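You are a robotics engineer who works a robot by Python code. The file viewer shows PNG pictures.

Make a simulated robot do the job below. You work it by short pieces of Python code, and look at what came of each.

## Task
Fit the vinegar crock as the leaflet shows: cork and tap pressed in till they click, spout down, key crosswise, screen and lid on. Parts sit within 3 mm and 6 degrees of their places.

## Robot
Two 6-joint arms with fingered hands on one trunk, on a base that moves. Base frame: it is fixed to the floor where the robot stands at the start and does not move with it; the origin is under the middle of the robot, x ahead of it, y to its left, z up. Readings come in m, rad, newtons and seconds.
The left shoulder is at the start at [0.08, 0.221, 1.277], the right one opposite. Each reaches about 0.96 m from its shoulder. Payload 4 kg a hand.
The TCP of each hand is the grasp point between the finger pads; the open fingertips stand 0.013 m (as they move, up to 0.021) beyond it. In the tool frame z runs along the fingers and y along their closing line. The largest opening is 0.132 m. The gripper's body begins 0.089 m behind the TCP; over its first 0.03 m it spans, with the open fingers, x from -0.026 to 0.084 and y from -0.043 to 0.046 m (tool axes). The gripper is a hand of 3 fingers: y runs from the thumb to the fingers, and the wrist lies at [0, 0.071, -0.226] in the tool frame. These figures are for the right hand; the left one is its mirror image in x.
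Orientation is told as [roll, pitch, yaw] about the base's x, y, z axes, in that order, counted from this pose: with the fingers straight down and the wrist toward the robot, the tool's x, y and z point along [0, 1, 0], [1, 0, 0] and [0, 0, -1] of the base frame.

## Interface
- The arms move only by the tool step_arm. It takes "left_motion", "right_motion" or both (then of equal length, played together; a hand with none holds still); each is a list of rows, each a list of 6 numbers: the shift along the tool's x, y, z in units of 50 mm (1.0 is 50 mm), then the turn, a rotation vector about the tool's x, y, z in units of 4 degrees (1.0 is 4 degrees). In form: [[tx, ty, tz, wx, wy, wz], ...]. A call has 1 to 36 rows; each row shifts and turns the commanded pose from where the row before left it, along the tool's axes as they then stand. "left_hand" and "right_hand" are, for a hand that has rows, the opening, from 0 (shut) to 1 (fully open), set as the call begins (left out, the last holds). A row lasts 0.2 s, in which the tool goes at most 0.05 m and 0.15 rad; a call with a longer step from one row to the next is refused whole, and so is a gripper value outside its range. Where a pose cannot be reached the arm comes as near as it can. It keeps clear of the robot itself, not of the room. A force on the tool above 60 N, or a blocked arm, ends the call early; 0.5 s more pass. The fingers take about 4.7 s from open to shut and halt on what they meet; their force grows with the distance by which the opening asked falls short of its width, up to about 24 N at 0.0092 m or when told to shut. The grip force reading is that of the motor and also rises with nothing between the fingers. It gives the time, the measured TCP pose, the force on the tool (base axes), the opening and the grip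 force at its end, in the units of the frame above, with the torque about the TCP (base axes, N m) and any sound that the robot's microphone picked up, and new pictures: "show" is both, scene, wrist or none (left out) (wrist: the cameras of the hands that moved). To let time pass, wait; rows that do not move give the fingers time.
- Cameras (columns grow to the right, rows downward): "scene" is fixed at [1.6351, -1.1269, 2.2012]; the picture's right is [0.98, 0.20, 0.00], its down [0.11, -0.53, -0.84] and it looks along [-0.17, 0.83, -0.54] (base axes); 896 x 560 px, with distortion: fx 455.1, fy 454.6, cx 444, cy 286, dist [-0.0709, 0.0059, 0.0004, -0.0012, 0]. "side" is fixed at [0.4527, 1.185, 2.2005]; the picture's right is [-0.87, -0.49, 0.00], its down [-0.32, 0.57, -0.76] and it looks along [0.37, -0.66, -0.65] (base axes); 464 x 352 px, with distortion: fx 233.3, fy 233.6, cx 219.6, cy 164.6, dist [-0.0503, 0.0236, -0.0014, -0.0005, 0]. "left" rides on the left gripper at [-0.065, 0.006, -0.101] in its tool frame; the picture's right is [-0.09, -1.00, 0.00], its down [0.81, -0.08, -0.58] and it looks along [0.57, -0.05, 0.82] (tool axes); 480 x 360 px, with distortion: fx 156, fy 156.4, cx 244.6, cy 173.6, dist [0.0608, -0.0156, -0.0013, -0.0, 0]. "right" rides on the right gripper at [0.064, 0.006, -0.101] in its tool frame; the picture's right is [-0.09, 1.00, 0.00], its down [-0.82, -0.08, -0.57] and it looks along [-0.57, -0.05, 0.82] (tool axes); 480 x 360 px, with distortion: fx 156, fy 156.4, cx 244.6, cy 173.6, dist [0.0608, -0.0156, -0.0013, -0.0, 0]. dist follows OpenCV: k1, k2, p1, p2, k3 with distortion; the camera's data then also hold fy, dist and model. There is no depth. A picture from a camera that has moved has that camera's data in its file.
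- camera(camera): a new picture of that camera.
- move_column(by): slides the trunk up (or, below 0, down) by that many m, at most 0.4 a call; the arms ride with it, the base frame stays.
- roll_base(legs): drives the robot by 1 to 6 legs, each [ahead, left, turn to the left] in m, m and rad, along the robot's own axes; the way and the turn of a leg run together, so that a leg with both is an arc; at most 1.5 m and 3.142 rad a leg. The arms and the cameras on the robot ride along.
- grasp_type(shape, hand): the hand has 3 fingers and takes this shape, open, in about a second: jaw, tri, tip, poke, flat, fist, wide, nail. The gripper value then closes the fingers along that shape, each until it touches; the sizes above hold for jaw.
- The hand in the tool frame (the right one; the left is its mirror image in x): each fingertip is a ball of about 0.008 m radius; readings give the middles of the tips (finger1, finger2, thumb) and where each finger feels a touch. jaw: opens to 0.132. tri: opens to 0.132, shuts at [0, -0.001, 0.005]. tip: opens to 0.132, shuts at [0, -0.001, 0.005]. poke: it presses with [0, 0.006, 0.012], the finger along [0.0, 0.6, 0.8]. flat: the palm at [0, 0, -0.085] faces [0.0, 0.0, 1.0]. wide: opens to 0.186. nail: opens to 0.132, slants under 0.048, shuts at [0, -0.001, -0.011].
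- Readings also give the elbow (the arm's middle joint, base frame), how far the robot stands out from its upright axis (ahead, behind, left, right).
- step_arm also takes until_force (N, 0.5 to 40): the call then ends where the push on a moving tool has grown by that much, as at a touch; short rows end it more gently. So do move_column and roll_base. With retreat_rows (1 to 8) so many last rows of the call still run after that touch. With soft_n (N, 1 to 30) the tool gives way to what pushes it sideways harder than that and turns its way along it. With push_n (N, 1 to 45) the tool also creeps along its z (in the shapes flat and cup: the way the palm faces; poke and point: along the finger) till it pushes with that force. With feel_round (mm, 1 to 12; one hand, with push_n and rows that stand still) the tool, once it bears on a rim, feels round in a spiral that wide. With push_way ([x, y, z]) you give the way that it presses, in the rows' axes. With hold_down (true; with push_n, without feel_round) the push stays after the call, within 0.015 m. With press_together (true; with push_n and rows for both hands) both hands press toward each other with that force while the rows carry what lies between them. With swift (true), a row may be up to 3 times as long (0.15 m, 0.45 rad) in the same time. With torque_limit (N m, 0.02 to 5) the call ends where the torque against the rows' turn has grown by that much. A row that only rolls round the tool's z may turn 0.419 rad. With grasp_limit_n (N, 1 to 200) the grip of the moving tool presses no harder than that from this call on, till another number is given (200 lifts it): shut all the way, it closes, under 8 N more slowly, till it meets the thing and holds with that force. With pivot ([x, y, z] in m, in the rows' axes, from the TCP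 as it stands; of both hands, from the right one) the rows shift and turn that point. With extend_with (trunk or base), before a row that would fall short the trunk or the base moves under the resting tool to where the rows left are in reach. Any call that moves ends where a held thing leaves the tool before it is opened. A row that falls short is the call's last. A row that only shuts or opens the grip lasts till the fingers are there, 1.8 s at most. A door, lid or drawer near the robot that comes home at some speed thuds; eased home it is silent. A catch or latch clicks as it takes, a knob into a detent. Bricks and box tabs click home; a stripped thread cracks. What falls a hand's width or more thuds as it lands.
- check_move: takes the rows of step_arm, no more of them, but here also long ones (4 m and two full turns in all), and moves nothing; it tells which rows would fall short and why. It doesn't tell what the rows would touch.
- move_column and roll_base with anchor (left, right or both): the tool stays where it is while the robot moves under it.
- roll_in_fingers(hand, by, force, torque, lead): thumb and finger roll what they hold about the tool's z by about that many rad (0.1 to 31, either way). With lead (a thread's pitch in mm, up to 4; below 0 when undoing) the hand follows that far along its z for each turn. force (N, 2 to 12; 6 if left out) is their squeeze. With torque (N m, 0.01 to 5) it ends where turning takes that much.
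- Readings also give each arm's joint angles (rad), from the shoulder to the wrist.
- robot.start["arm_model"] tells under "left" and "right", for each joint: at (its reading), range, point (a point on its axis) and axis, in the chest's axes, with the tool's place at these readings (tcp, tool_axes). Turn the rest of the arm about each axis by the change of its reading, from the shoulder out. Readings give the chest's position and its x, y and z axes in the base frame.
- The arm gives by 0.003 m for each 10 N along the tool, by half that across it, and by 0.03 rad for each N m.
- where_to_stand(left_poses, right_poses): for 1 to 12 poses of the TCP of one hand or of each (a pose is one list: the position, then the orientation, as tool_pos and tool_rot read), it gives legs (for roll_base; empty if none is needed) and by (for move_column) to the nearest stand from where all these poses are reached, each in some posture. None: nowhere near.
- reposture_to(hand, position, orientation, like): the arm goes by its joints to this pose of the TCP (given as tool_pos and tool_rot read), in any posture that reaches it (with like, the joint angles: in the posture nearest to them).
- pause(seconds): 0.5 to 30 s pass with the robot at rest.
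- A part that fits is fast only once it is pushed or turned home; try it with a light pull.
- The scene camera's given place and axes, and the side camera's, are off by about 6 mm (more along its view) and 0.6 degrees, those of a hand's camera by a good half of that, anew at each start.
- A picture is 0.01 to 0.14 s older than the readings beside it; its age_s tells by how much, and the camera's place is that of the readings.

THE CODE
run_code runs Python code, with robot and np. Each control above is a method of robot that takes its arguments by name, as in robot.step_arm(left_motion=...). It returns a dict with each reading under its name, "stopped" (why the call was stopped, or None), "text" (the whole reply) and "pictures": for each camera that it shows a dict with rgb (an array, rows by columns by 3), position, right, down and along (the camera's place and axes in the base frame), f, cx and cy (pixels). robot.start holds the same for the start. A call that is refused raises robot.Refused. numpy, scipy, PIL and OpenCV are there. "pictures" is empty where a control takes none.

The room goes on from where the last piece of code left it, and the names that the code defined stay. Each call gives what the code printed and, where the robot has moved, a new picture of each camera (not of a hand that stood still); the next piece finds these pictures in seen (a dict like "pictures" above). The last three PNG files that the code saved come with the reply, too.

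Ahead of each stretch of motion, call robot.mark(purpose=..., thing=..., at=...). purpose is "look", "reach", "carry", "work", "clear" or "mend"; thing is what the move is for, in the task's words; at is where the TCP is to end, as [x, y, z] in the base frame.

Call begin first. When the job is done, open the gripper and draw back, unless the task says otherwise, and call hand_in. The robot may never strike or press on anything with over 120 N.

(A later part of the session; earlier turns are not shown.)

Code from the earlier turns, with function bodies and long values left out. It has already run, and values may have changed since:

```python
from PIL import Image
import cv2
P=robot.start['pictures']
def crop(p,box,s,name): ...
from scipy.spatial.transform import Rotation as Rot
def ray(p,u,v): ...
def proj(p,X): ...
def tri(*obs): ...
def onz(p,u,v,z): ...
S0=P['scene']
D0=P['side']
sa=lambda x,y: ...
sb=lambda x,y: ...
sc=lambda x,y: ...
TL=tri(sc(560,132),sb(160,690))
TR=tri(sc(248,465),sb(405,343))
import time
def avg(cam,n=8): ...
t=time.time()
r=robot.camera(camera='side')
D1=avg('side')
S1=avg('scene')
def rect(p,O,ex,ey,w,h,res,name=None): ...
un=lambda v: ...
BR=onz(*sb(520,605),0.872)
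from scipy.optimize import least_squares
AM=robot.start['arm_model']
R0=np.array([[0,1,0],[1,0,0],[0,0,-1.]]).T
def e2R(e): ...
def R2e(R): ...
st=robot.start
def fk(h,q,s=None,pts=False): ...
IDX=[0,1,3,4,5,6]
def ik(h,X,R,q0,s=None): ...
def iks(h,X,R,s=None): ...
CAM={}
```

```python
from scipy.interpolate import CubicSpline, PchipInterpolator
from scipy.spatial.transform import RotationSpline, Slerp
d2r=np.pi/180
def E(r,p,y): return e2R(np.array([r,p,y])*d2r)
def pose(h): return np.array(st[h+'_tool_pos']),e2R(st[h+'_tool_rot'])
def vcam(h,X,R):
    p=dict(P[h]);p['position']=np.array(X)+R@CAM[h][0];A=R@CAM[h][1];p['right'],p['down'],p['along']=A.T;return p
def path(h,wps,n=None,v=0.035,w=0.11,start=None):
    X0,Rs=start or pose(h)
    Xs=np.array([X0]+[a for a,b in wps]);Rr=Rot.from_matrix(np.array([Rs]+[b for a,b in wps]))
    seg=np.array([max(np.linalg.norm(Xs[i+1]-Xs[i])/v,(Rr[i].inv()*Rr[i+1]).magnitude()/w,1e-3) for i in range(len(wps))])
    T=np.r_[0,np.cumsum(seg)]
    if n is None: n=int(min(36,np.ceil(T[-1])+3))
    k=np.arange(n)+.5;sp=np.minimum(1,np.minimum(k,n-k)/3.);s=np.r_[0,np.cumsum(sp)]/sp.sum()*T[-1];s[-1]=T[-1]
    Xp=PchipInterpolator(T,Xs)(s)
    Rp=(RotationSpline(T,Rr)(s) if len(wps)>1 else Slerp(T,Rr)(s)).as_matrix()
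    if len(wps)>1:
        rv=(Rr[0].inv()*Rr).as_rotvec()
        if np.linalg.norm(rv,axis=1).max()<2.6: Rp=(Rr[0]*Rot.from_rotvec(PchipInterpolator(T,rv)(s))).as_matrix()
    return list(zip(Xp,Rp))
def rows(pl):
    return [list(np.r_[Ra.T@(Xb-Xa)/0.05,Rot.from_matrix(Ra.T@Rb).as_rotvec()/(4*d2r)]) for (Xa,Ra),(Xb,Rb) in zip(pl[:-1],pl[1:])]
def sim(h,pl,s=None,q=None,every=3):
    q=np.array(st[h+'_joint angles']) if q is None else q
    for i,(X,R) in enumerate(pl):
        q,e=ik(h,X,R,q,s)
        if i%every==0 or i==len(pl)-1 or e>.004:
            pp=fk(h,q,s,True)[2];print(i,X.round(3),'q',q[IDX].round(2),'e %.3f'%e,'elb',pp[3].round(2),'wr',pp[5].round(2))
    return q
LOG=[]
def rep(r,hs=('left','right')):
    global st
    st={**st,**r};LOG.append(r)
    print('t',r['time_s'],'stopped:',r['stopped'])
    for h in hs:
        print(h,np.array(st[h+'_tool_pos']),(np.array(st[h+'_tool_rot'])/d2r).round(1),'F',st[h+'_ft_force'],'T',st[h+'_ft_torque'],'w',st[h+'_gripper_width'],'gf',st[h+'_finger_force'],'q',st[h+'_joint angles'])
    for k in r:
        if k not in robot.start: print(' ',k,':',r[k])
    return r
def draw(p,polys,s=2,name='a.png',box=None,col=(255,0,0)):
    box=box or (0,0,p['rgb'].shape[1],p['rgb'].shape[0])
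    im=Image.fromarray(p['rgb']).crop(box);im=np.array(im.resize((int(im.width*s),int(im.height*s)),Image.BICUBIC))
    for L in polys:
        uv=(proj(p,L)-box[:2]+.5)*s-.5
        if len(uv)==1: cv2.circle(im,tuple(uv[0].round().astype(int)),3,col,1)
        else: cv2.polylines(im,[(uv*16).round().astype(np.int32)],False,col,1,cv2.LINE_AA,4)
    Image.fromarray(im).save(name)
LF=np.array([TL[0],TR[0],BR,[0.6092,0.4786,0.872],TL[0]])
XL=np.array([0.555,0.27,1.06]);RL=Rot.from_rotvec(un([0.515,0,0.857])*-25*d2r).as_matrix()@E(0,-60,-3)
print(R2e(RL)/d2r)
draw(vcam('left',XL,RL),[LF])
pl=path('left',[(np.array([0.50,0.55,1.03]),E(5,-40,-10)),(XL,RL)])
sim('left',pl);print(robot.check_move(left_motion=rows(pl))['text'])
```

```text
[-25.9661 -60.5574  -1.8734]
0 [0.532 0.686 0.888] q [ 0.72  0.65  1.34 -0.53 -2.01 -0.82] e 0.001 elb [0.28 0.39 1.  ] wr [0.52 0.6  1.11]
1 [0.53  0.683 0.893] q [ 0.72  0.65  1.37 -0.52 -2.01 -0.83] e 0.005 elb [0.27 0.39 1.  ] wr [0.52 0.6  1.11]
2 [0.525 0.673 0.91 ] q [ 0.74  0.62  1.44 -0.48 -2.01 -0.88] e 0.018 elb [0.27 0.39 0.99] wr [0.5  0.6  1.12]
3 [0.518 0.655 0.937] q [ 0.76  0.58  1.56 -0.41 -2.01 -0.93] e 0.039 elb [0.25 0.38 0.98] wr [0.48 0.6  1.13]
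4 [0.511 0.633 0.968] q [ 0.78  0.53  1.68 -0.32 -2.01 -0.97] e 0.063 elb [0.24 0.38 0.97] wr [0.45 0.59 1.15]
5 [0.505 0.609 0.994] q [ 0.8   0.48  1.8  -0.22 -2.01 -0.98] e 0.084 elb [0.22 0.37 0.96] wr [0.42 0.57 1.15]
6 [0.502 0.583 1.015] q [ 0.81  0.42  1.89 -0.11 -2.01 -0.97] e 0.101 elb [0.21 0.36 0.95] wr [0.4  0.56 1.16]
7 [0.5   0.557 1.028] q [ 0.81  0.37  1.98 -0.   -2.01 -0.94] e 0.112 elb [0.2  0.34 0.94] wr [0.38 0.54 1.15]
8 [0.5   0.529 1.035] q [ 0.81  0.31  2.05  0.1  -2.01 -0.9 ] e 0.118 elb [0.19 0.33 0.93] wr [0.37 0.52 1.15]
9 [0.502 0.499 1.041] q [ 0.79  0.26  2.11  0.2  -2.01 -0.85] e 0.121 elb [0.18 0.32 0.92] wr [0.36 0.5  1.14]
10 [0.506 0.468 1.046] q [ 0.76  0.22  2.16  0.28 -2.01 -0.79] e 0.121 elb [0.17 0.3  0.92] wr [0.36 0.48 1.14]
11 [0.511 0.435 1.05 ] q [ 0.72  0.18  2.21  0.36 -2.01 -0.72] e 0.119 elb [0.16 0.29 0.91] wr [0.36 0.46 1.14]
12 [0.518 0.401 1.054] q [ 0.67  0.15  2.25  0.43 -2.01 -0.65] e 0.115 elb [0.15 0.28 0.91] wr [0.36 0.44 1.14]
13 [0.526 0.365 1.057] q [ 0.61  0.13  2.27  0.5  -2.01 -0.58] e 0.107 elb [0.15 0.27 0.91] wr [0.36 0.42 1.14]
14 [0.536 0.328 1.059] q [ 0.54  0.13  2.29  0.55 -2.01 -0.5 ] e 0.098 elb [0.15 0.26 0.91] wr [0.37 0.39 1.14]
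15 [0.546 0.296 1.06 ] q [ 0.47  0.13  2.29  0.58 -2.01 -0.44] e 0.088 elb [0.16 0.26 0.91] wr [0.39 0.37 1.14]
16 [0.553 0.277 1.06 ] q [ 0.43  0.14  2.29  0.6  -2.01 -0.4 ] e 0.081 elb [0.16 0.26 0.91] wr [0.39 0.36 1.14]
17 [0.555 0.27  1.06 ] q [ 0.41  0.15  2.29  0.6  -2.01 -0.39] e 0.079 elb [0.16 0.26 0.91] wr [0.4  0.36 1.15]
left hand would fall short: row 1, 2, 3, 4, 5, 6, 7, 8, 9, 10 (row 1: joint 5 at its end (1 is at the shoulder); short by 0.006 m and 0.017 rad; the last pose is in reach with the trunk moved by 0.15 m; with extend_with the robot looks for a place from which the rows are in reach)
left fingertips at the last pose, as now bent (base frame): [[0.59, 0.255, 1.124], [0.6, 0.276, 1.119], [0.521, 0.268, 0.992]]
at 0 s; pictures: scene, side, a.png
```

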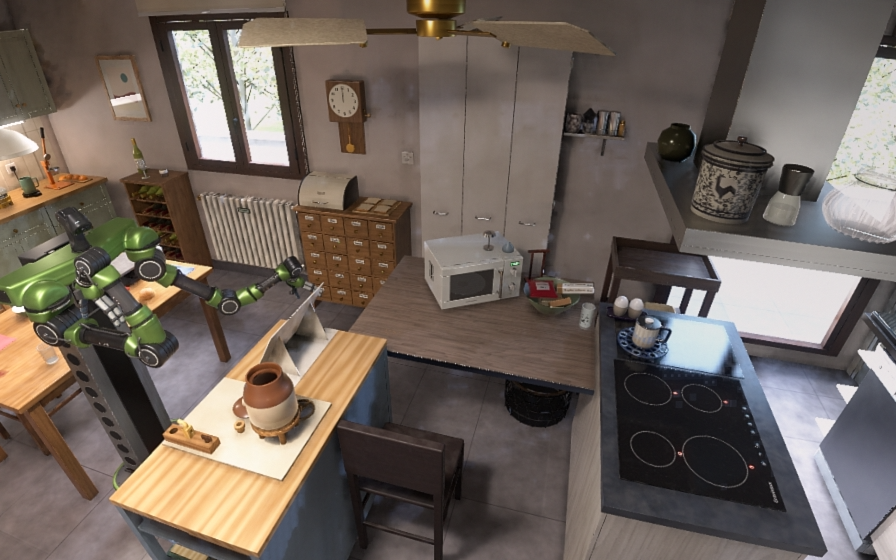

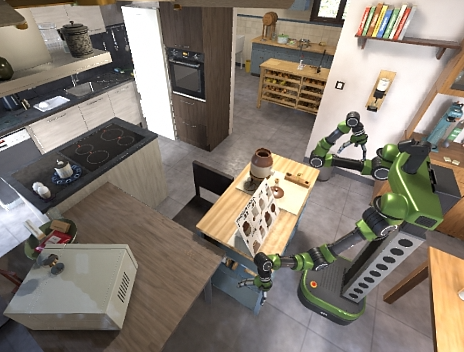

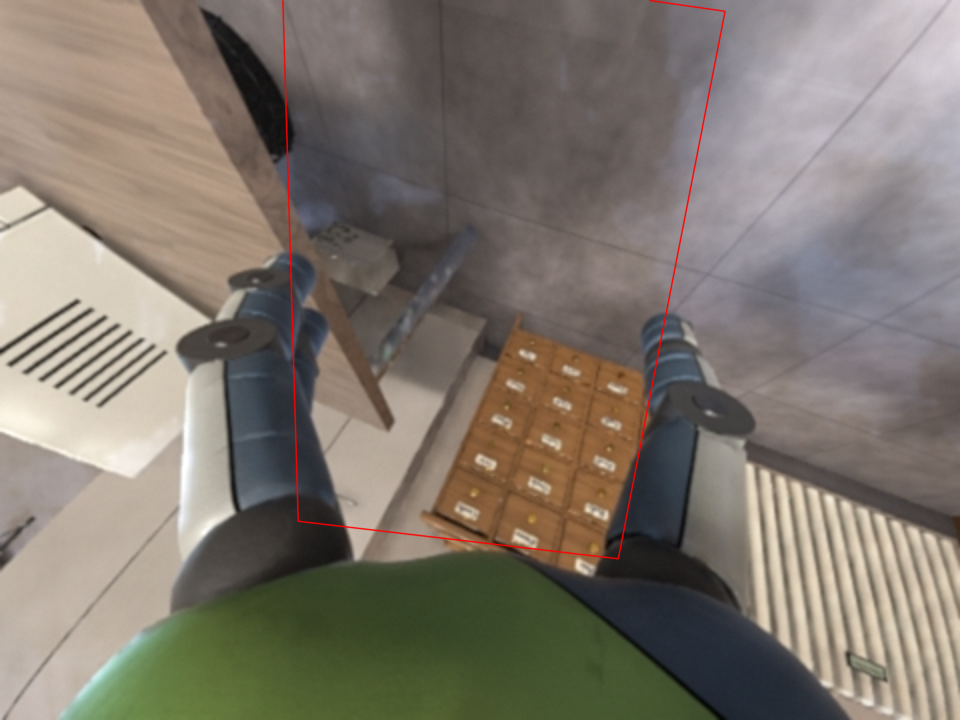

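```python
def S_(dx=0,dy=0,dz=0,th=0):
    s=dict(robot.start);Rz=Rot.from_euler('z',th).as_matrix()
    s['chest position']=np.array(s['chest position'])+[dx,dy,dz];s['chest axes']=(Rz@np.array(s['chest axes']).T).T;return s
def Rzx(z,x):
    z=un(z);x=un(np.array(x)-z*np.dot(x,z));return np.stack([x,np.cross(z,x),z],1)
def Rzy(z,y):
    z=un(z);y=un(np.array(y)-z*np.dot(y,z));return np.stack([np.cross(y,z),y,z],1)
tests=[('right','cork pick',[.70,-.2,.905],E(0,0,100)),
('right','ins y up',[.70,-.16,.98],Rzy([1,0,0],[0,0,1])),
('right','ins x up',[.70,-.16,.98],Rzx([1,0,0],[0,0,1])),
('right','pre ins x up',[.6,-.16,.98],Rzx([1,0,0],[0,0,1])),
('right','tap pick -90',[.555,-.29,.95],E(0,0,-90)),
('right','tap lift -90',[.555,-.29,1.01],E(0,0,-90)),
('right','tap pick 90',[.555,-.29,.95],E(0,0,90)),
('right','key pick 90',[.63,-.29,.93],E(0,0,90)),
('right','key pick 0',[.63,-.29,.93],E(0,0,0)),
('right','key ins 90',[.68,-.16,1.06],E(0,0,90)),
('right','lid 90',[.836,-.167,1.22],E(0,0,90)),
('left','leaf',XL,RL)]
for dz in(.2,.3):
    print('dz',dz)
    for h,n,X,R in tests:
        s=S_(dz=dz);o=iks(h,X,R,s)
        print(n,[q[IDX].round(2) for q in o], fk(h,o[0],s,True)[2][3].round(2) if o else '')
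```

```text
dz 0.2
cork pick [array([-0.15,  0.75,  0.64, -0.71, -1.42, -1.47]), array([-0.15,  0.75,  0.64,  2.43,  1.42,  1.67])] [ 0.36 -0.18  1.23]
ins y up [array([-0.15,  0.06,  1.47, -0.19, -0.67,  0.25])] [ 0.14 -0.21  1.1 ]
ins x up [array([ 0.02,  0.1 ,  1.21, -1.28,  0.76,  2.75]), array([ 0.02,  0.1 ,  1.21,  1.86, -0.76, -0.39])] [ 0.15 -0.22  1.11]
pre ins x up [array([ 0.03, -0.18,  1.5 , -1.3 ,  0.76,  2.78]), array([ 0.03, -0.18,  1.5 ,  1.84, -0.76, -0.36])] [ 0.05 -0.22  1.1 ]
tap pick -90 [array([ 0.29,  0.32,  1.49, -2.42,  1.93, -1.63]), array([ 0.29,  0.32,  1.49,  0.72, -1.93,  1.51])] [ 0.23 -0.26  1.13]
tap lift -90 [] 
tap pick 90 [array([-0.  ,  0.26,  1.57, -0.72, -1.77, -1.74]), array([-0.  ,  0.26,  1.57,  2.43,  1.77,  1.4 ])] [ 0.21 -0.22  1.12]
key pick 90 [array([-0.  ,  0.47,  1.19, -0.7 , -1.65, -1.63]), array([-0.  ,  0.47,  1.19,  2.44,  1.65,  1.51])] [ 0.29 -0.22  1.16]
key pick 0 [] 
key ins 90 [array([-0.22,  0.72,  1.15, -0.74, -1.94, -1.61]), array([-0.22,  0.72,  1.15,  2.4 ,  1.94,  1.53])] [ 0.35 -0.16  1.22]
lid 90 [] 
leaf [array([ 0.43,  0.02,  2.01,  0.46, -1.88, -0.64]), array([ 0.43,  0.02,  2.01, -2.68,  1.88,  2.5 ])] [0.12 0.24 1.1 ]
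dz 0.3
cork pick [] 
ins y up [array([-0.15,  0.15,  1.04, -0.35, -0.35,  0.44]), array([-0.15,  0.15,  1.04,  2.79,  0.35, -2.71])] [ 0.17 -0.21  1.21]
ins x up [array([ 0.02,  0.36,  0.47, -0.92,  0.98,  2.2 ]), array([ 0.02,  0.36,  0.47,  2.23, -0.98, -0.95])] [ 0.25 -0.23  1.24]
pre ins x up [array([ 0.03, -0.02,  1.  , -1.02,  0.9 ,  2.36]), array([ 0.03, -0.02,  1.  ,  2.13, -0.9 , -0.78])] [ 0.11 -0.22  1.2 ]
tap pick -90 [array([ 0.29,  0.32,  1.19, -2.47,  1.71, -1.83]), array([ 0.29,  0.32,  1.19,  0.67, -1.71,  1.31])] [ 0.23 -0.27  1.23]
tap lift -90 [array([ 0.29,  0.31,  1.39, -2.45,  1.85, -1.71]), array([ 0.29,  0.31,  1.39,  0.7 , -1.85,  1.43])] [ 0.22 -0.26  1.23]
tap pick 90 [array([-0.  ,  0.26,  1.28, -0.7 , -1.55, -1.55]), array([-0.  ,  0.26,  1.28,  2.44,  1.55,  1.59])] [ 0.21 -0.22  1.22]
key pick 90 [array([-0.  ,  0.54,  0.78, -0.71, -1.39, -1.41]), array([-0.  ,  0.54,  0.78,  2.43,  1.39,  1.73])] [ 0.31 -0.22  1.28]
key pick 0 [] 
key ins 90 [array([-0.22,  0.7 ,  0.9 , -0.69, -1.73, -1.42]), array([-0.22,  0.7 ,  0.9 ,  2.45,  1.73,  1.72])] [ 0.35 -0.16  1.31]
lid 90 [] 
leaf [array([ 0.43, -0.03,  1.77,  0.44, -1.62, -0.77]), array([ 0.43, -0.03,  1.77, -2.7 ,  1.62,  2.37])] [0.1  0.23 1.2 ]
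at 0 s; pictures: none, as the robot has not moved
```

```python
XL=np.array([0.555,0.235,1.06])
robot.mark(purpose='look',thing='leaflet',at=XL.tolist())
rep(robot.move_column(by=0.21))
pl=path('left',[(np.array([0.51,0.48,1.085]),E(0,-44,-5)),(XL,RL)])
sim('left',pl);c=robot.check_move(left_motion=rows(pl));print(c)
if 'fall short' not in c['text']:
    r=rep(robot.step_arm(left_motion=rows(pl)))
    L1=avg('left',6)
    rect(L1,TL[0]+[0.005,0.015,0.01],un(TR[0]-TL[0]),un(BR-TR[0]),0.45,0.32,0.0003,'a.png')
```

```text
t 3.4 stopped: None
left [0.5328 0.6873 1.0958] [ 21.4 -19.4  -3.9] F [-0.7, -0.7, 0.8] T [0.02, 0.0, -0.01] w 0.1317 gf 0.0 q [0.716, 0.649, 0.0, 1.353, -0.531, -2.012, -0.82]
right [ 0.274  -0.202   1.5314] [-0.1  0.  -0.1] F [0.3, 0.4, -0.4] T [0.01, -0.02, 0.02] w 0.1319 gf 0.1 q [-0.068, 1.325, 0.0, 2.262, -0.047, 2.0, 0.033]
0 [0.533 0.687 1.096] q [ 0.71  0.65  1.33 -0.53 -2.   -0.81] e 0.000 elb [0.28 0.39 1.21] wr [0.52 0.61 1.32]
2 [0.528 0.665 1.095] q [ 0.72  0.59  1.43 -0.46 -2.01 -0.83] e 0.008 elb [0.26 0.38 1.2 ] wr [0.51 0.59 1.31]
3 [0.523 0.638 1.094] q [ 0.73  0.52  1.54 -0.38 -2.01 -0.83] e 0.017 elb [0.24 0.37 1.18] wr [0.48 0.58 1.31]
4 [0.518 0.606 1.093] q [ 0.73  0.43  1.66 -0.28 -2.01 -0.83] e 0.025 elb [0.22 0.35 1.16] wr [0.46 0.56 1.3 ]
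5 [0.514 0.573 1.091] q [ 0.73  0.35  1.76 -0.18 -2.01 -0.81] e 0.029 elb [0.2  0.33 1.15] wr [0.44 0.54 1.29]
6 [0.512 0.54  1.089] q [ 0.72  0.28  1.84 -0.08 -2.01 -0.79] e 0.030 elb [0.19 0.31 1.14] wr [0.42 0.52 1.28]
7 [0.51  0.508 1.087] q [ 0.71  0.22  1.91  0.   -2.01 -0.77] e 0.029 elb [0.17 0.3  1.13] wr [0.4  0.5  1.28]
8 [0.51  0.476 1.085] q [ 0.69  0.16  1.97  0.08 -2.01 -0.75] e 0.027 elb [0.16 0.28 1.12] wr [0.39 0.48 1.27]
9 [0.511 0.443 1.082] q [ 0.67  0.11  2.01  0.15 -2.01 -0.72] e 0.023 elb [0.14 0.27 1.12] wr [0.39 0.46 1.27]
10 [0.514 0.411 1.08 ] q [ 0.63  0.08  2.04  0.21 -2.01 -0.69] e 0.017 elb [0.13 0.26 1.12] wr [0.39 0.45 1.26]
11 [0.518 0.379 1.077] q [ 0.59  0.05  2.07  0.27 -2.01 -0.67] e 0.009 elb [0.13 0.25 1.12] wr [0.39 0.43 1.26]
12 [0.524 0.347 1.073] q [ 0.55  0.03  2.08  0.32 -2.01 -0.64] e 0.000 elb [0.12 0.25 1.11] wr [0.39 0.41 1.26]
15 [0.548 0.256 1.063] q [ 0.38 -0.02  2.05  0.43 -1.86 -0.58] e 0.000 elb [0.11 0.23 1.11] wr [0.41 0.35 1.23]
17 [0.555 0.235 1.06 ] q [ 0.34 -0.02  2.03  0.44 -1.82 -0.57] e 0.000 elb [0.11 0.23 1.11] wr [0.42 0.34 1.22]
{'stopped': None, 'text': 'left hand would fall short: row 2, 3, 4, 5, 6, 7 (row 2: joint 5 at its end (1 is at the shoulder); short by 0.019 m and 0.052 rad; another posture of the arm reaches the last pose; with extend_with the robot looks for a place from which the rows are in reach)\nleft fingertips at the last pose, as now bent (base frame): [[0.589, 0.22, 1.127], [0.599, 0.241, 1.121], [0.521, 0.233, 0.995]]', 'left hand would fall short': 'row 2, 3, 4, 5, 6, 7 (row 2: joint 5 at its end (1 is at the shoulder); short by 0.019 m and 0.052 rad; another posture of the arm reaches the last pose; with extend_with the robot looks for a place from which the rows are in reach)',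 'left fingertips at the last pose, as now bent (base frame)': [[0.589, 0.22, 1.127], [0.599, 0.241, 1.121], [0.521, 0.233, 0.995]], 'pictures': {}}
at 3 s; pictures: scene, right, left, side
```

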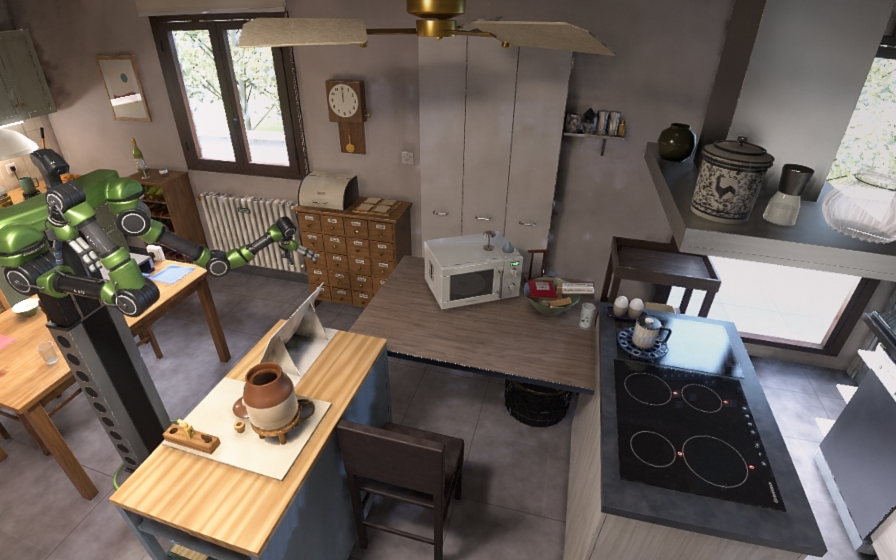

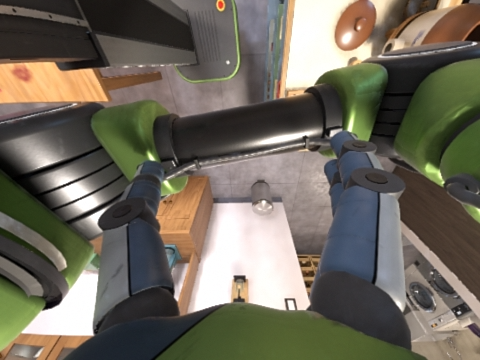

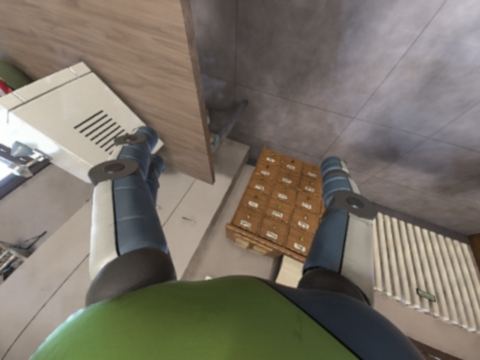

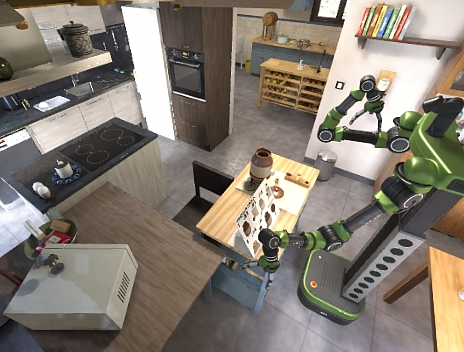

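```python
def jpath(h,wps,n=None,v=0.037,w=0.115,qs=None):
    X0,Rs=pose(h);q=np.array(st[h+'_joint angles'])
    Xf,Rf=fk(h,q);dX=X0-Xf;dR=Rot.from_matrix(Rs@Rf.T).as_rotvec()
    Q=[q]
    for i,(X,R) in enumerate(wps):
        q,e=ik(h,np.array(X),R,q if qs is None else qs[i]);assert e<2e-3,(i,e,q);Q.append(q)
    Q=np.array(Q);T=np.r_[0,np.cumsum(np.linalg.norm(np.diff(Q,axis=0),axis=1))];T/=T[-1]
    f=PchipInterpolator(T,Q)
    def at(s):
        X,R=fk(h,f(s));return X+dX*(1-s),Rot.from_rotvec(dR*(1-s)).as_matrix()@R
    ss=np.linspace(0,1,101);pp=[at(s) for s in ss]
    L=np.r_[0,np.cumsum([max(np.linalg.norm(b[0]-a[0])/v,Rot.from_matrix(a[1].T@b[1]).magnitude()/w) for a,b in zip(pp[:-1],pp[1:])])]
    if n is None: n=int(min(36,np.ceil(L[-1])+3))
    k=np.arange(n)+.5;sp=np.minimum(1,np.minimum(k,n-k)/3.);s=np.r_[0,np.cumsum(sp)]/sp.sum()*L[-1]
    return [at(x) for x in np.interp(s,L,ss)]
def go(h,pl,**kw):
    rr=rows(pl);c=robot.check_move(**{h+'_motion':rr})
    if 'fall short' in c['text']: print('NOT RUN',c['text']);return None
    return rep(robot.step_arm(**{h+'_motion':rr},**kw),(h,))
pl=jpath('left',[(XL,RL)]);sim('left',pl)
if max(p[0][0] for p in pl)<0.60 and go('left',pl):
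    L1=avg('left',6)
    rect(L1,TL[0]+[0.005,0.015,0.01],un(TR[0]-TL[0]),un(BR-TR[0]),0.45,0.32,0.0003,'a.png')
```

```text
0 [0.533 0.687 1.096] q [ 0.71  0.65  1.33 -0.53 -2.   -0.81] e 0.000 elb [0.28 0.39 1.21] wr [0.52 0.61 1.32]
3 [0.556 0.641 1.075] q [ 0.67  0.58  1.41 -0.42 -1.98 -0.79] e 0.000 elb [0.27 0.37 1.19] wr [0.52 0.57 1.3 ]
6 [0.588 0.539 1.046] q [ 0.58  0.42  1.57 -0.2  -1.94 -0.73] e 0.000 elb [0.24 0.33 1.16] wr [0.51 0.51 1.27]
9 [0.598 0.43  1.035] q [ 0.5   0.27  1.73  0.03 -1.9  -0.68] e 0.000 elb [0.2  0.29 1.14] wr [0.49 0.44 1.24]
12 [0.584 0.321 1.041] q [ 0.41  0.11  1.89  0.25 -1.86 -0.62] e 0.000 elb [0.15 0.25 1.12] wr [0.45 0.38 1.23]
15 [0.557 0.24  1.058] q [ 0.34 -0.01  2.02  0.43 -1.82 -0.58] e 0.000 elb [0.11 0.23 1.11] wr [0.42 0.34 1.22]
16 [0.555 0.235 1.06 ] q [ 0.34 -0.02  2.03  0.44 -1.82 -0.57] e 0.000 elb [0.11 0.23 1.11] wr [0.42 0.34 1.22]
t 7.8 stopped: None
left [0.554  0.2312 1.0602] [-26.1 -60.7  -1.9] F [0.4, -0.2, 0.2] T [0.03, 0.0, 0.01] w 0.1317 gf 0.0 q [0.328, -0.031, 0.0, 2.04, 0.443, -1.82, -0.567]
  left joints allow a turn about the tool's z of : [2.094, -3.665]
at 8 s; pictures: scene, left, side, a.png
```

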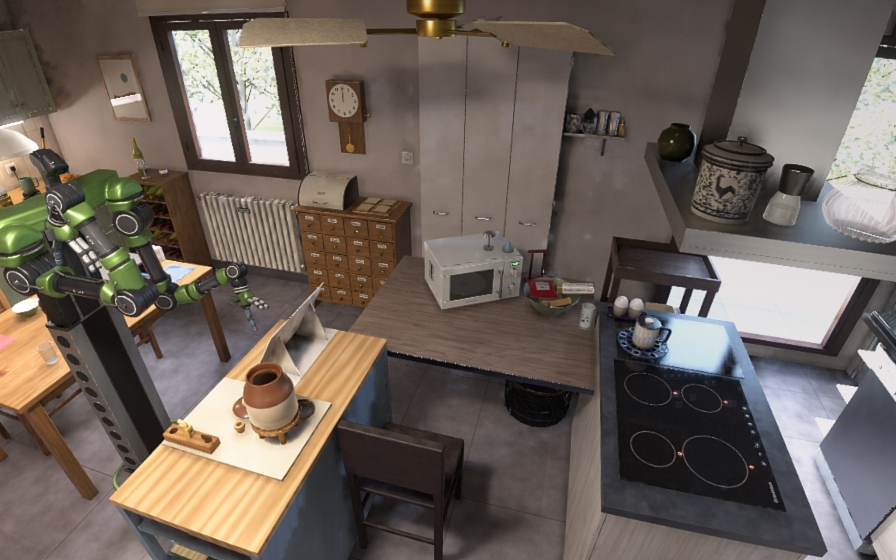

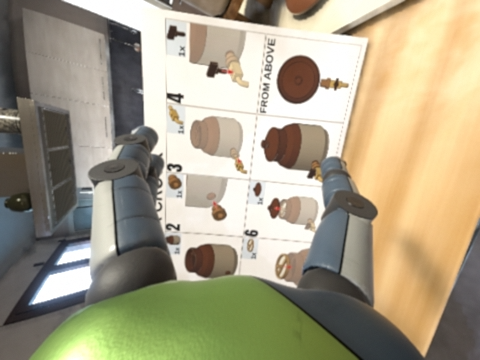

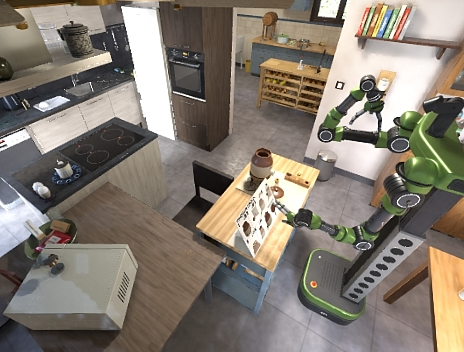

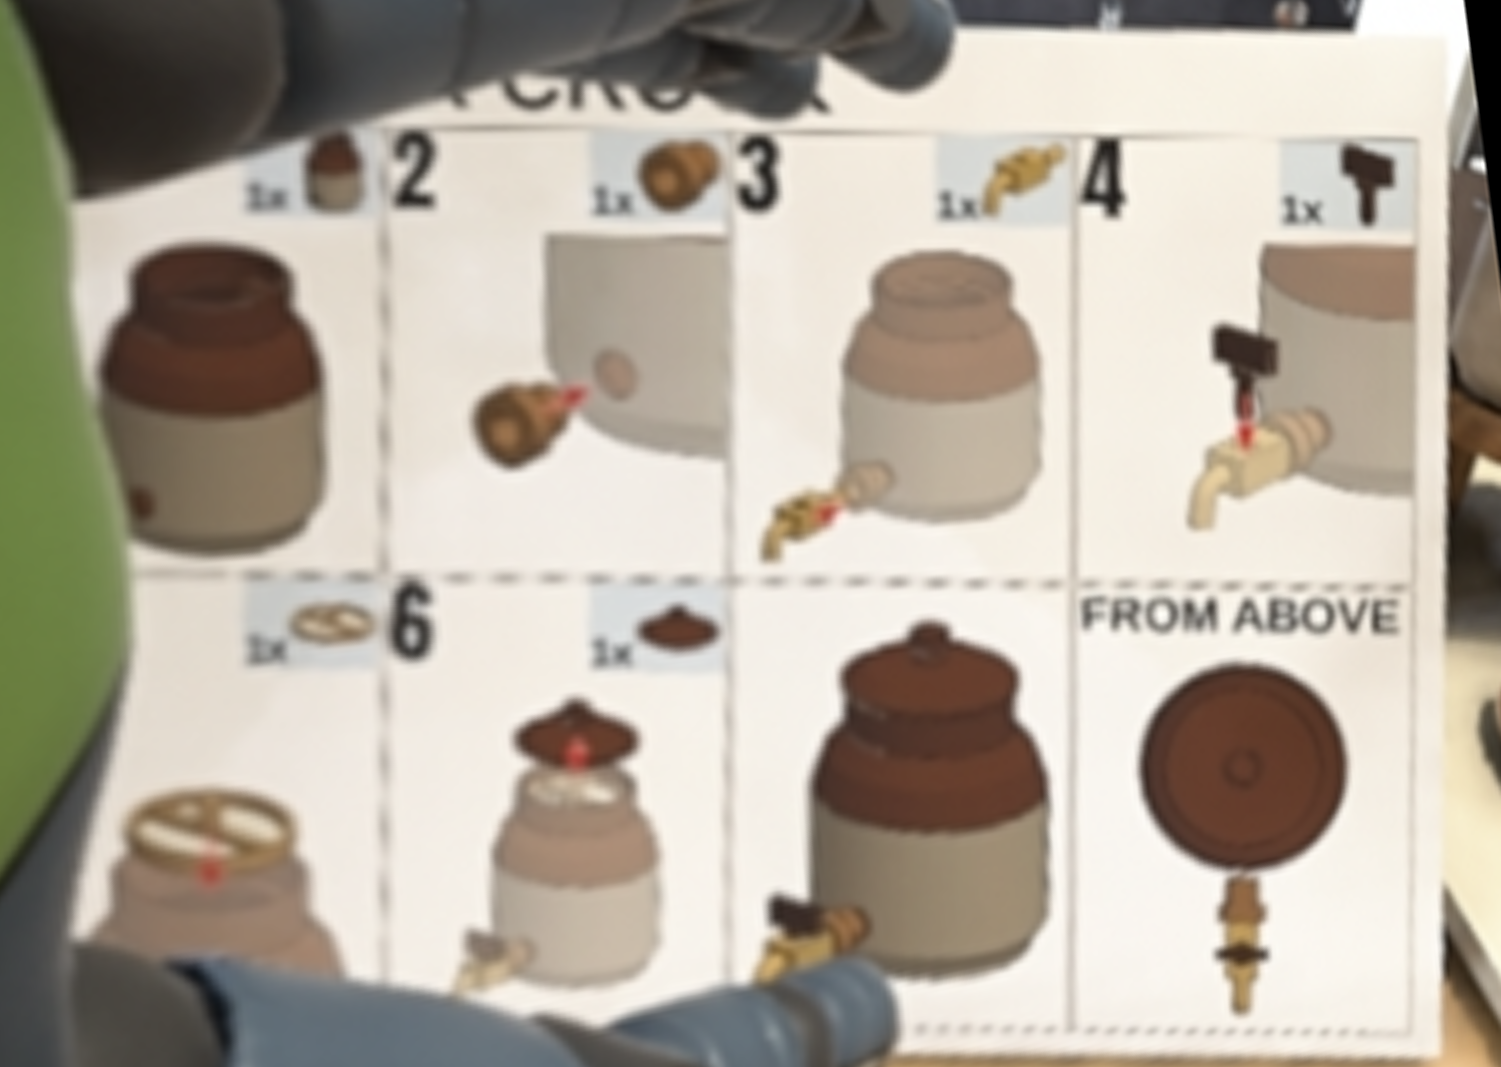

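```python
L1=avg('left',16)
ex=un(TR[0]-TL[0]);ey=un(BR-TR[0]);O=TL[0]+[0.005,0.015,0.01]
def sharp(p,a=0.8,s=1.0):
    q=dict(p);f=p['rgb'].astype(np.float32);q['rgb']=np.clip(f+a*(f-cv2.GaussianBlur(f,(0,0),s)),0,255).astype(np.uint8);return q
Ls=sharp(L1)
rect(Ls,O+ex*0.215+ey*0.035,ex,ey,0.215,0.14,0.00015,'a.png')
rect(Ls,O+ex*0.02+ey*0.17,ex,ey,0.2,0.13,0.00015,'b.png')
rect(Ls,O+ex*0.215+ey*0.17,ex,ey,0.215,0.14,0.00015,'c.png');
```

```text
at 8 s; pictures: a.png, b.png, c.png
```

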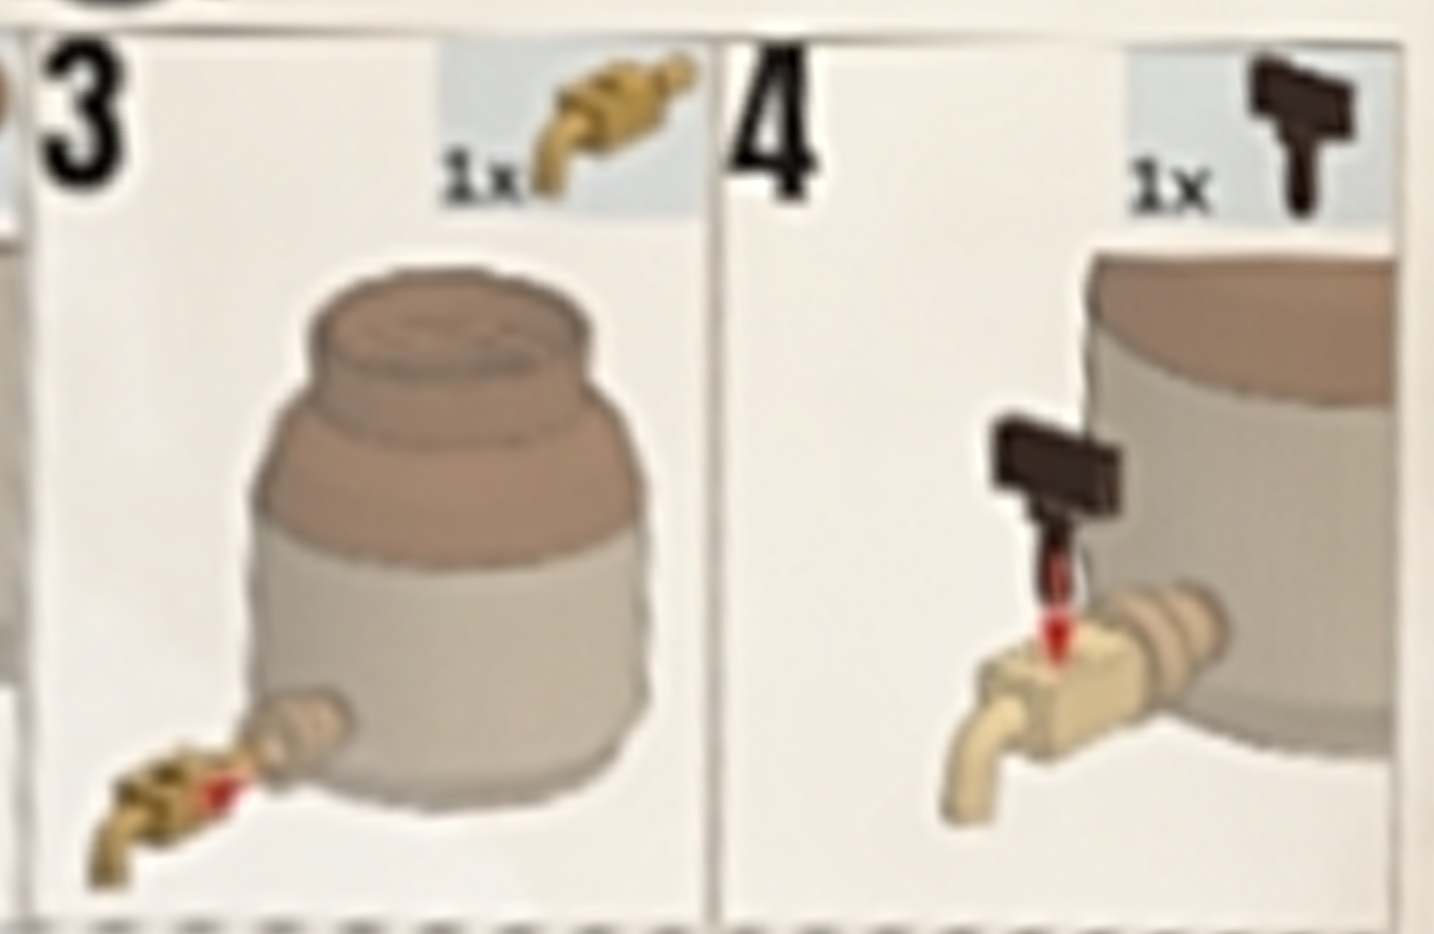

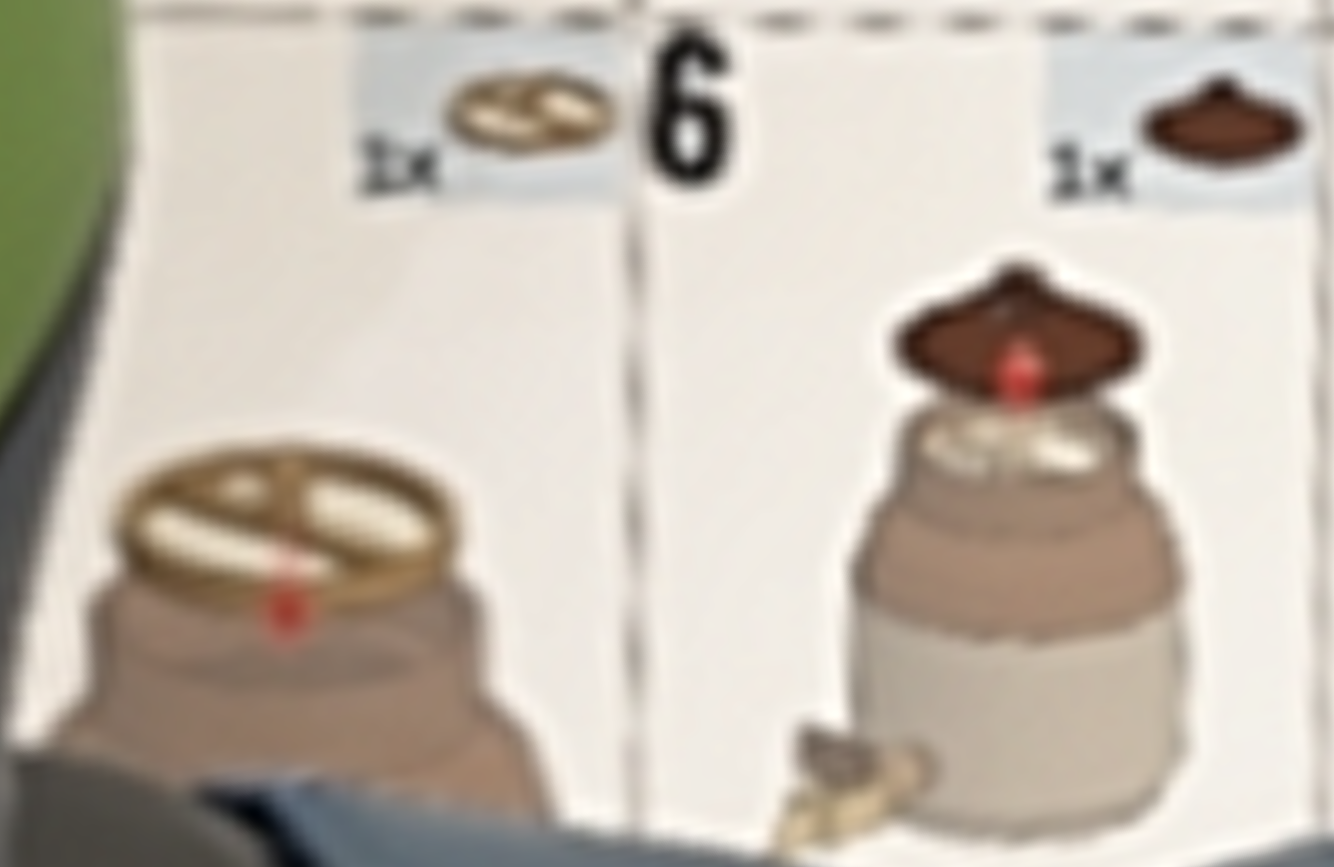

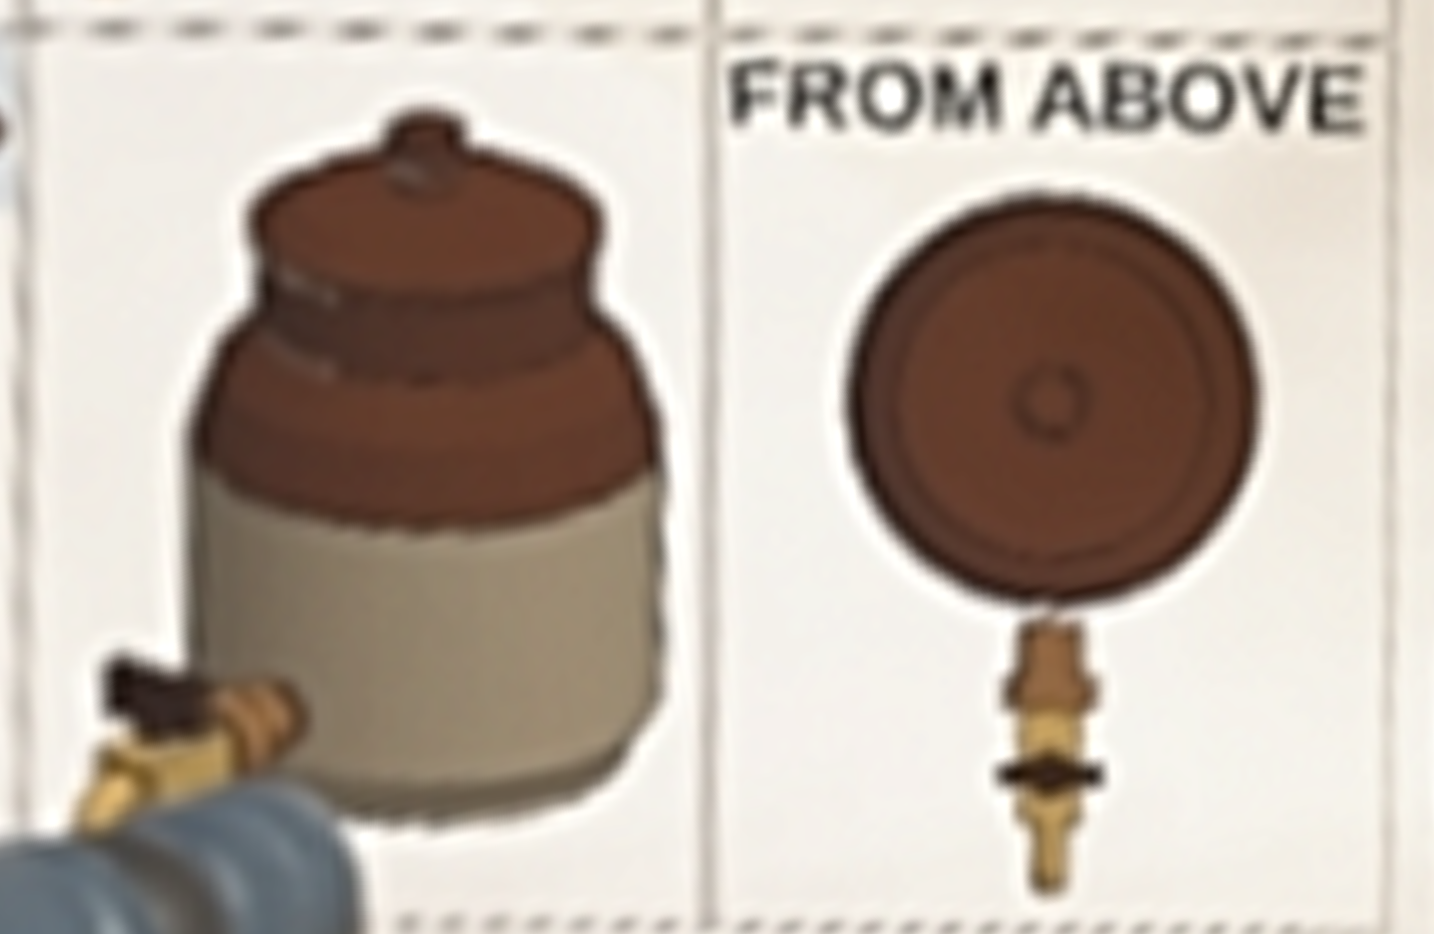

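```python
def Rw(ax,deg): return Rot.from_rotvec(un(ax)*deg*d2r).as_matrix()
XA=np.array([0.575,-0.225,1.07]);RA=Rw([0,1,0],-12)@E(0,0,95)
o=iks('right',XA,RA);print(o)
qA=[q for q in o if q[5]<0][0]
pl=jpath('right',[(XA,RA)],qs=[qA]);sim('right',pl,every=2);print(np.abs(np.array(rows(pl))).max(0))
print(robot.check_move(right_motion=rows(pl))['text'])
def circ(c,r,n=[0,0,1],k=60):
    n=un(n);a=un(np.cross(n,[0.1,1,0.03]));b=np.cross(n,a);t=np.linspace(0,2*np.pi,k)
    return np.array(c)+r*(np.cos(t)[:,None]*a+np.sin(t)[:,None]*b)
draw(vcam('right',XA,RA),[circ([.836,-.167,1.154],.06),circ([.836,-.167,.96],.09),circ([.7,-.2,.91],.02),circ([.555,-.29,.95],.02),circ([.63,-.295,.93],.02),circ([.73,-.16,.98],.02,[1,0,0])])
```

```text
[array([-0.1474,  0.2759,  0.    ,  1.8646, -0.7715, -1.8744, -1.7776]), array([-0.1475,  0.2759,  0.    ,  1.8649,  2.37  ,  1.8747,  1.3639])]
0 [ 0.274 -0.203  1.531] q [-0.07  1.32  2.26 -0.05  2.01  0.03] e 0.003 elb [ 0.45 -0.2   1.43] wr [ 0.34 -0.2   1.76]
2 [ 0.258 -0.197  1.535] q [-0.07  1.29  2.24 -0.06  1.94 -0.  ] e 0.000 elb [ 0.45 -0.2   1.42] wr [ 0.35 -0.2   1.75]
4 [ 0.22 -0.18  1.56] q [-0.07  1.24  2.22 -0.1   1.72 -0.11] e 0.000 elb [ 0.45 -0.19  1.4 ] wr [ 0.38 -0.2   1.74]
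6 [ 0.196 -0.159  1.604] q [-0.08  1.17  2.2  -0.15  1.47 -0.22] e 0.000 elb [ 0.44 -0.19  1.38] wr [ 0.4  -0.2   1.72]
8 [ 0.195 -0.137  1.659] q [-0.08  1.11  2.17 -0.19  1.23 -0.33] e 0.000 elb [ 0.43 -0.19  1.35] wr [ 0.42 -0.19  1.7 ]
10 [ 0.221 -0.117  1.715] q [-0.09  1.05  2.15 -0.24  0.99 -0.44] e 0.000 elb [ 0.42 -0.19  1.33] wr [ 0.44 -0.19  1.68]
12 [ 0.272 -0.1    1.764] q [-0.09  0.98  2.12 -0.28  0.75 -0.56] e 0.000 elb [ 0.41 -0.19  1.31] wr [ 0.46 -0.19  1.65]
14 [ 0.345 -0.087  1.796] q [-0.1   0.92  2.1  -0.32  0.52 -0.67] e 0.000 elb [ 0.4  -0.19  1.29] wr [ 0.48 -0.18  1.62]
16 [ 0.434 -0.081  1.804] q [-0.1   0.86  2.08 -0.36  0.28 -0.78] e 0.000 elb [ 0.39 -0.19  1.27] wr [ 0.49 -0.18  1.6 ]
18 [ 0.527 -0.081  1.784] q [-0.11  0.79  2.05 -0.38  0.05 -0.92] e 0.000 elb [ 0.37 -0.19  1.25] wr [ 0.51 -0.17  1.57]
20 [ 0.617 -0.088  1.735] q [-0.11  0.73  2.03 -0.47 -0.19 -0.98] e 0.000 elb [ 0.36 -0.19  1.23] wr [ 0.52 -0.17  1.54]
22 [ 0.692 -0.102  1.66 ] q [-0.12  0.67  2.01 -0.5  -0.42 -1.1 ] e 0.000 elb [ 0.34 -0.19  1.22] wr [ 0.53 -0.17  1.5 ]
24 [ 0.746 -0.122  1.566] q [-0.12  0.61  1.98 -0.55 -0.65 -1.21] e 0.000 elb [ 0.32 -0.19  1.2 ] wr [ 0.53 -0.16  1.47]
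26 [ 0.771 -0.145  1.46 ] q [-0.13  0.54  1.96 -0.59 -0.88 -1.31] e 0.000 elb [ 0.3  -0.19  1.19] wr [ 0.54 -0.16  1.44]
28 [ 0.768 -0.169  1.351] q [-0.13  0.48  1.94 -0.63 -1.11 -1.42] e 0.000 elb [ 0.29 -0.19  1.17] wr [ 0.54 -0.16  1.4 ]
30 [ 0.735 -0.192  1.247] q [-0.14  0.42  1.92 -0.67 -1.34 -1.53] e 0.000 elb [ 0.27 -0.19  1.16] wr [ 0.54 -0.16  1.37]
32 [ 0.676 -0.211  1.156] q [-0.14  0.36  1.89 -0.72 -1.58 -1.64] e 0.000 elb [ 0.24 -0.2   1.15] wr [ 0.53 -0.16  1.33]
34 [ 0.604 -0.223  1.089] q [-0.15  0.3   1.87 -0.76 -1.79 -1.74] e 0.000 elb [ 0.22 -0.2   1.14] wr [ 0.53 -0.15  1.3 ]
36 [ 0.575 -0.225  1.07 ] q [-0.15  0.28  1.86 -0.77 -1.87 -1.78] e 0.000 elb [ 0.22 -0.2   1.14] wr [ 0.52 -0.15  1.29]
[1.1148 0.4383 0.4388 2.3377 2.4382 0.4673]
right hand would fall short: row 4, 5, 6, 7, 8, 9 (row 4: the arm would meet the robot's body; short by 0.027 m and 0.175 rad; another posture of the arm reaches the last pose; with extend_with the robot looks for a place from which the rows are in reach)
right fingertips at the last pose, as now bent (base frame): [[0.556, -0.151, 1.063], [0.579, -0.149, 1.068], [0.58, -0.298, 1.069]]
at 8 s; pictures: scene, side, a.png
```

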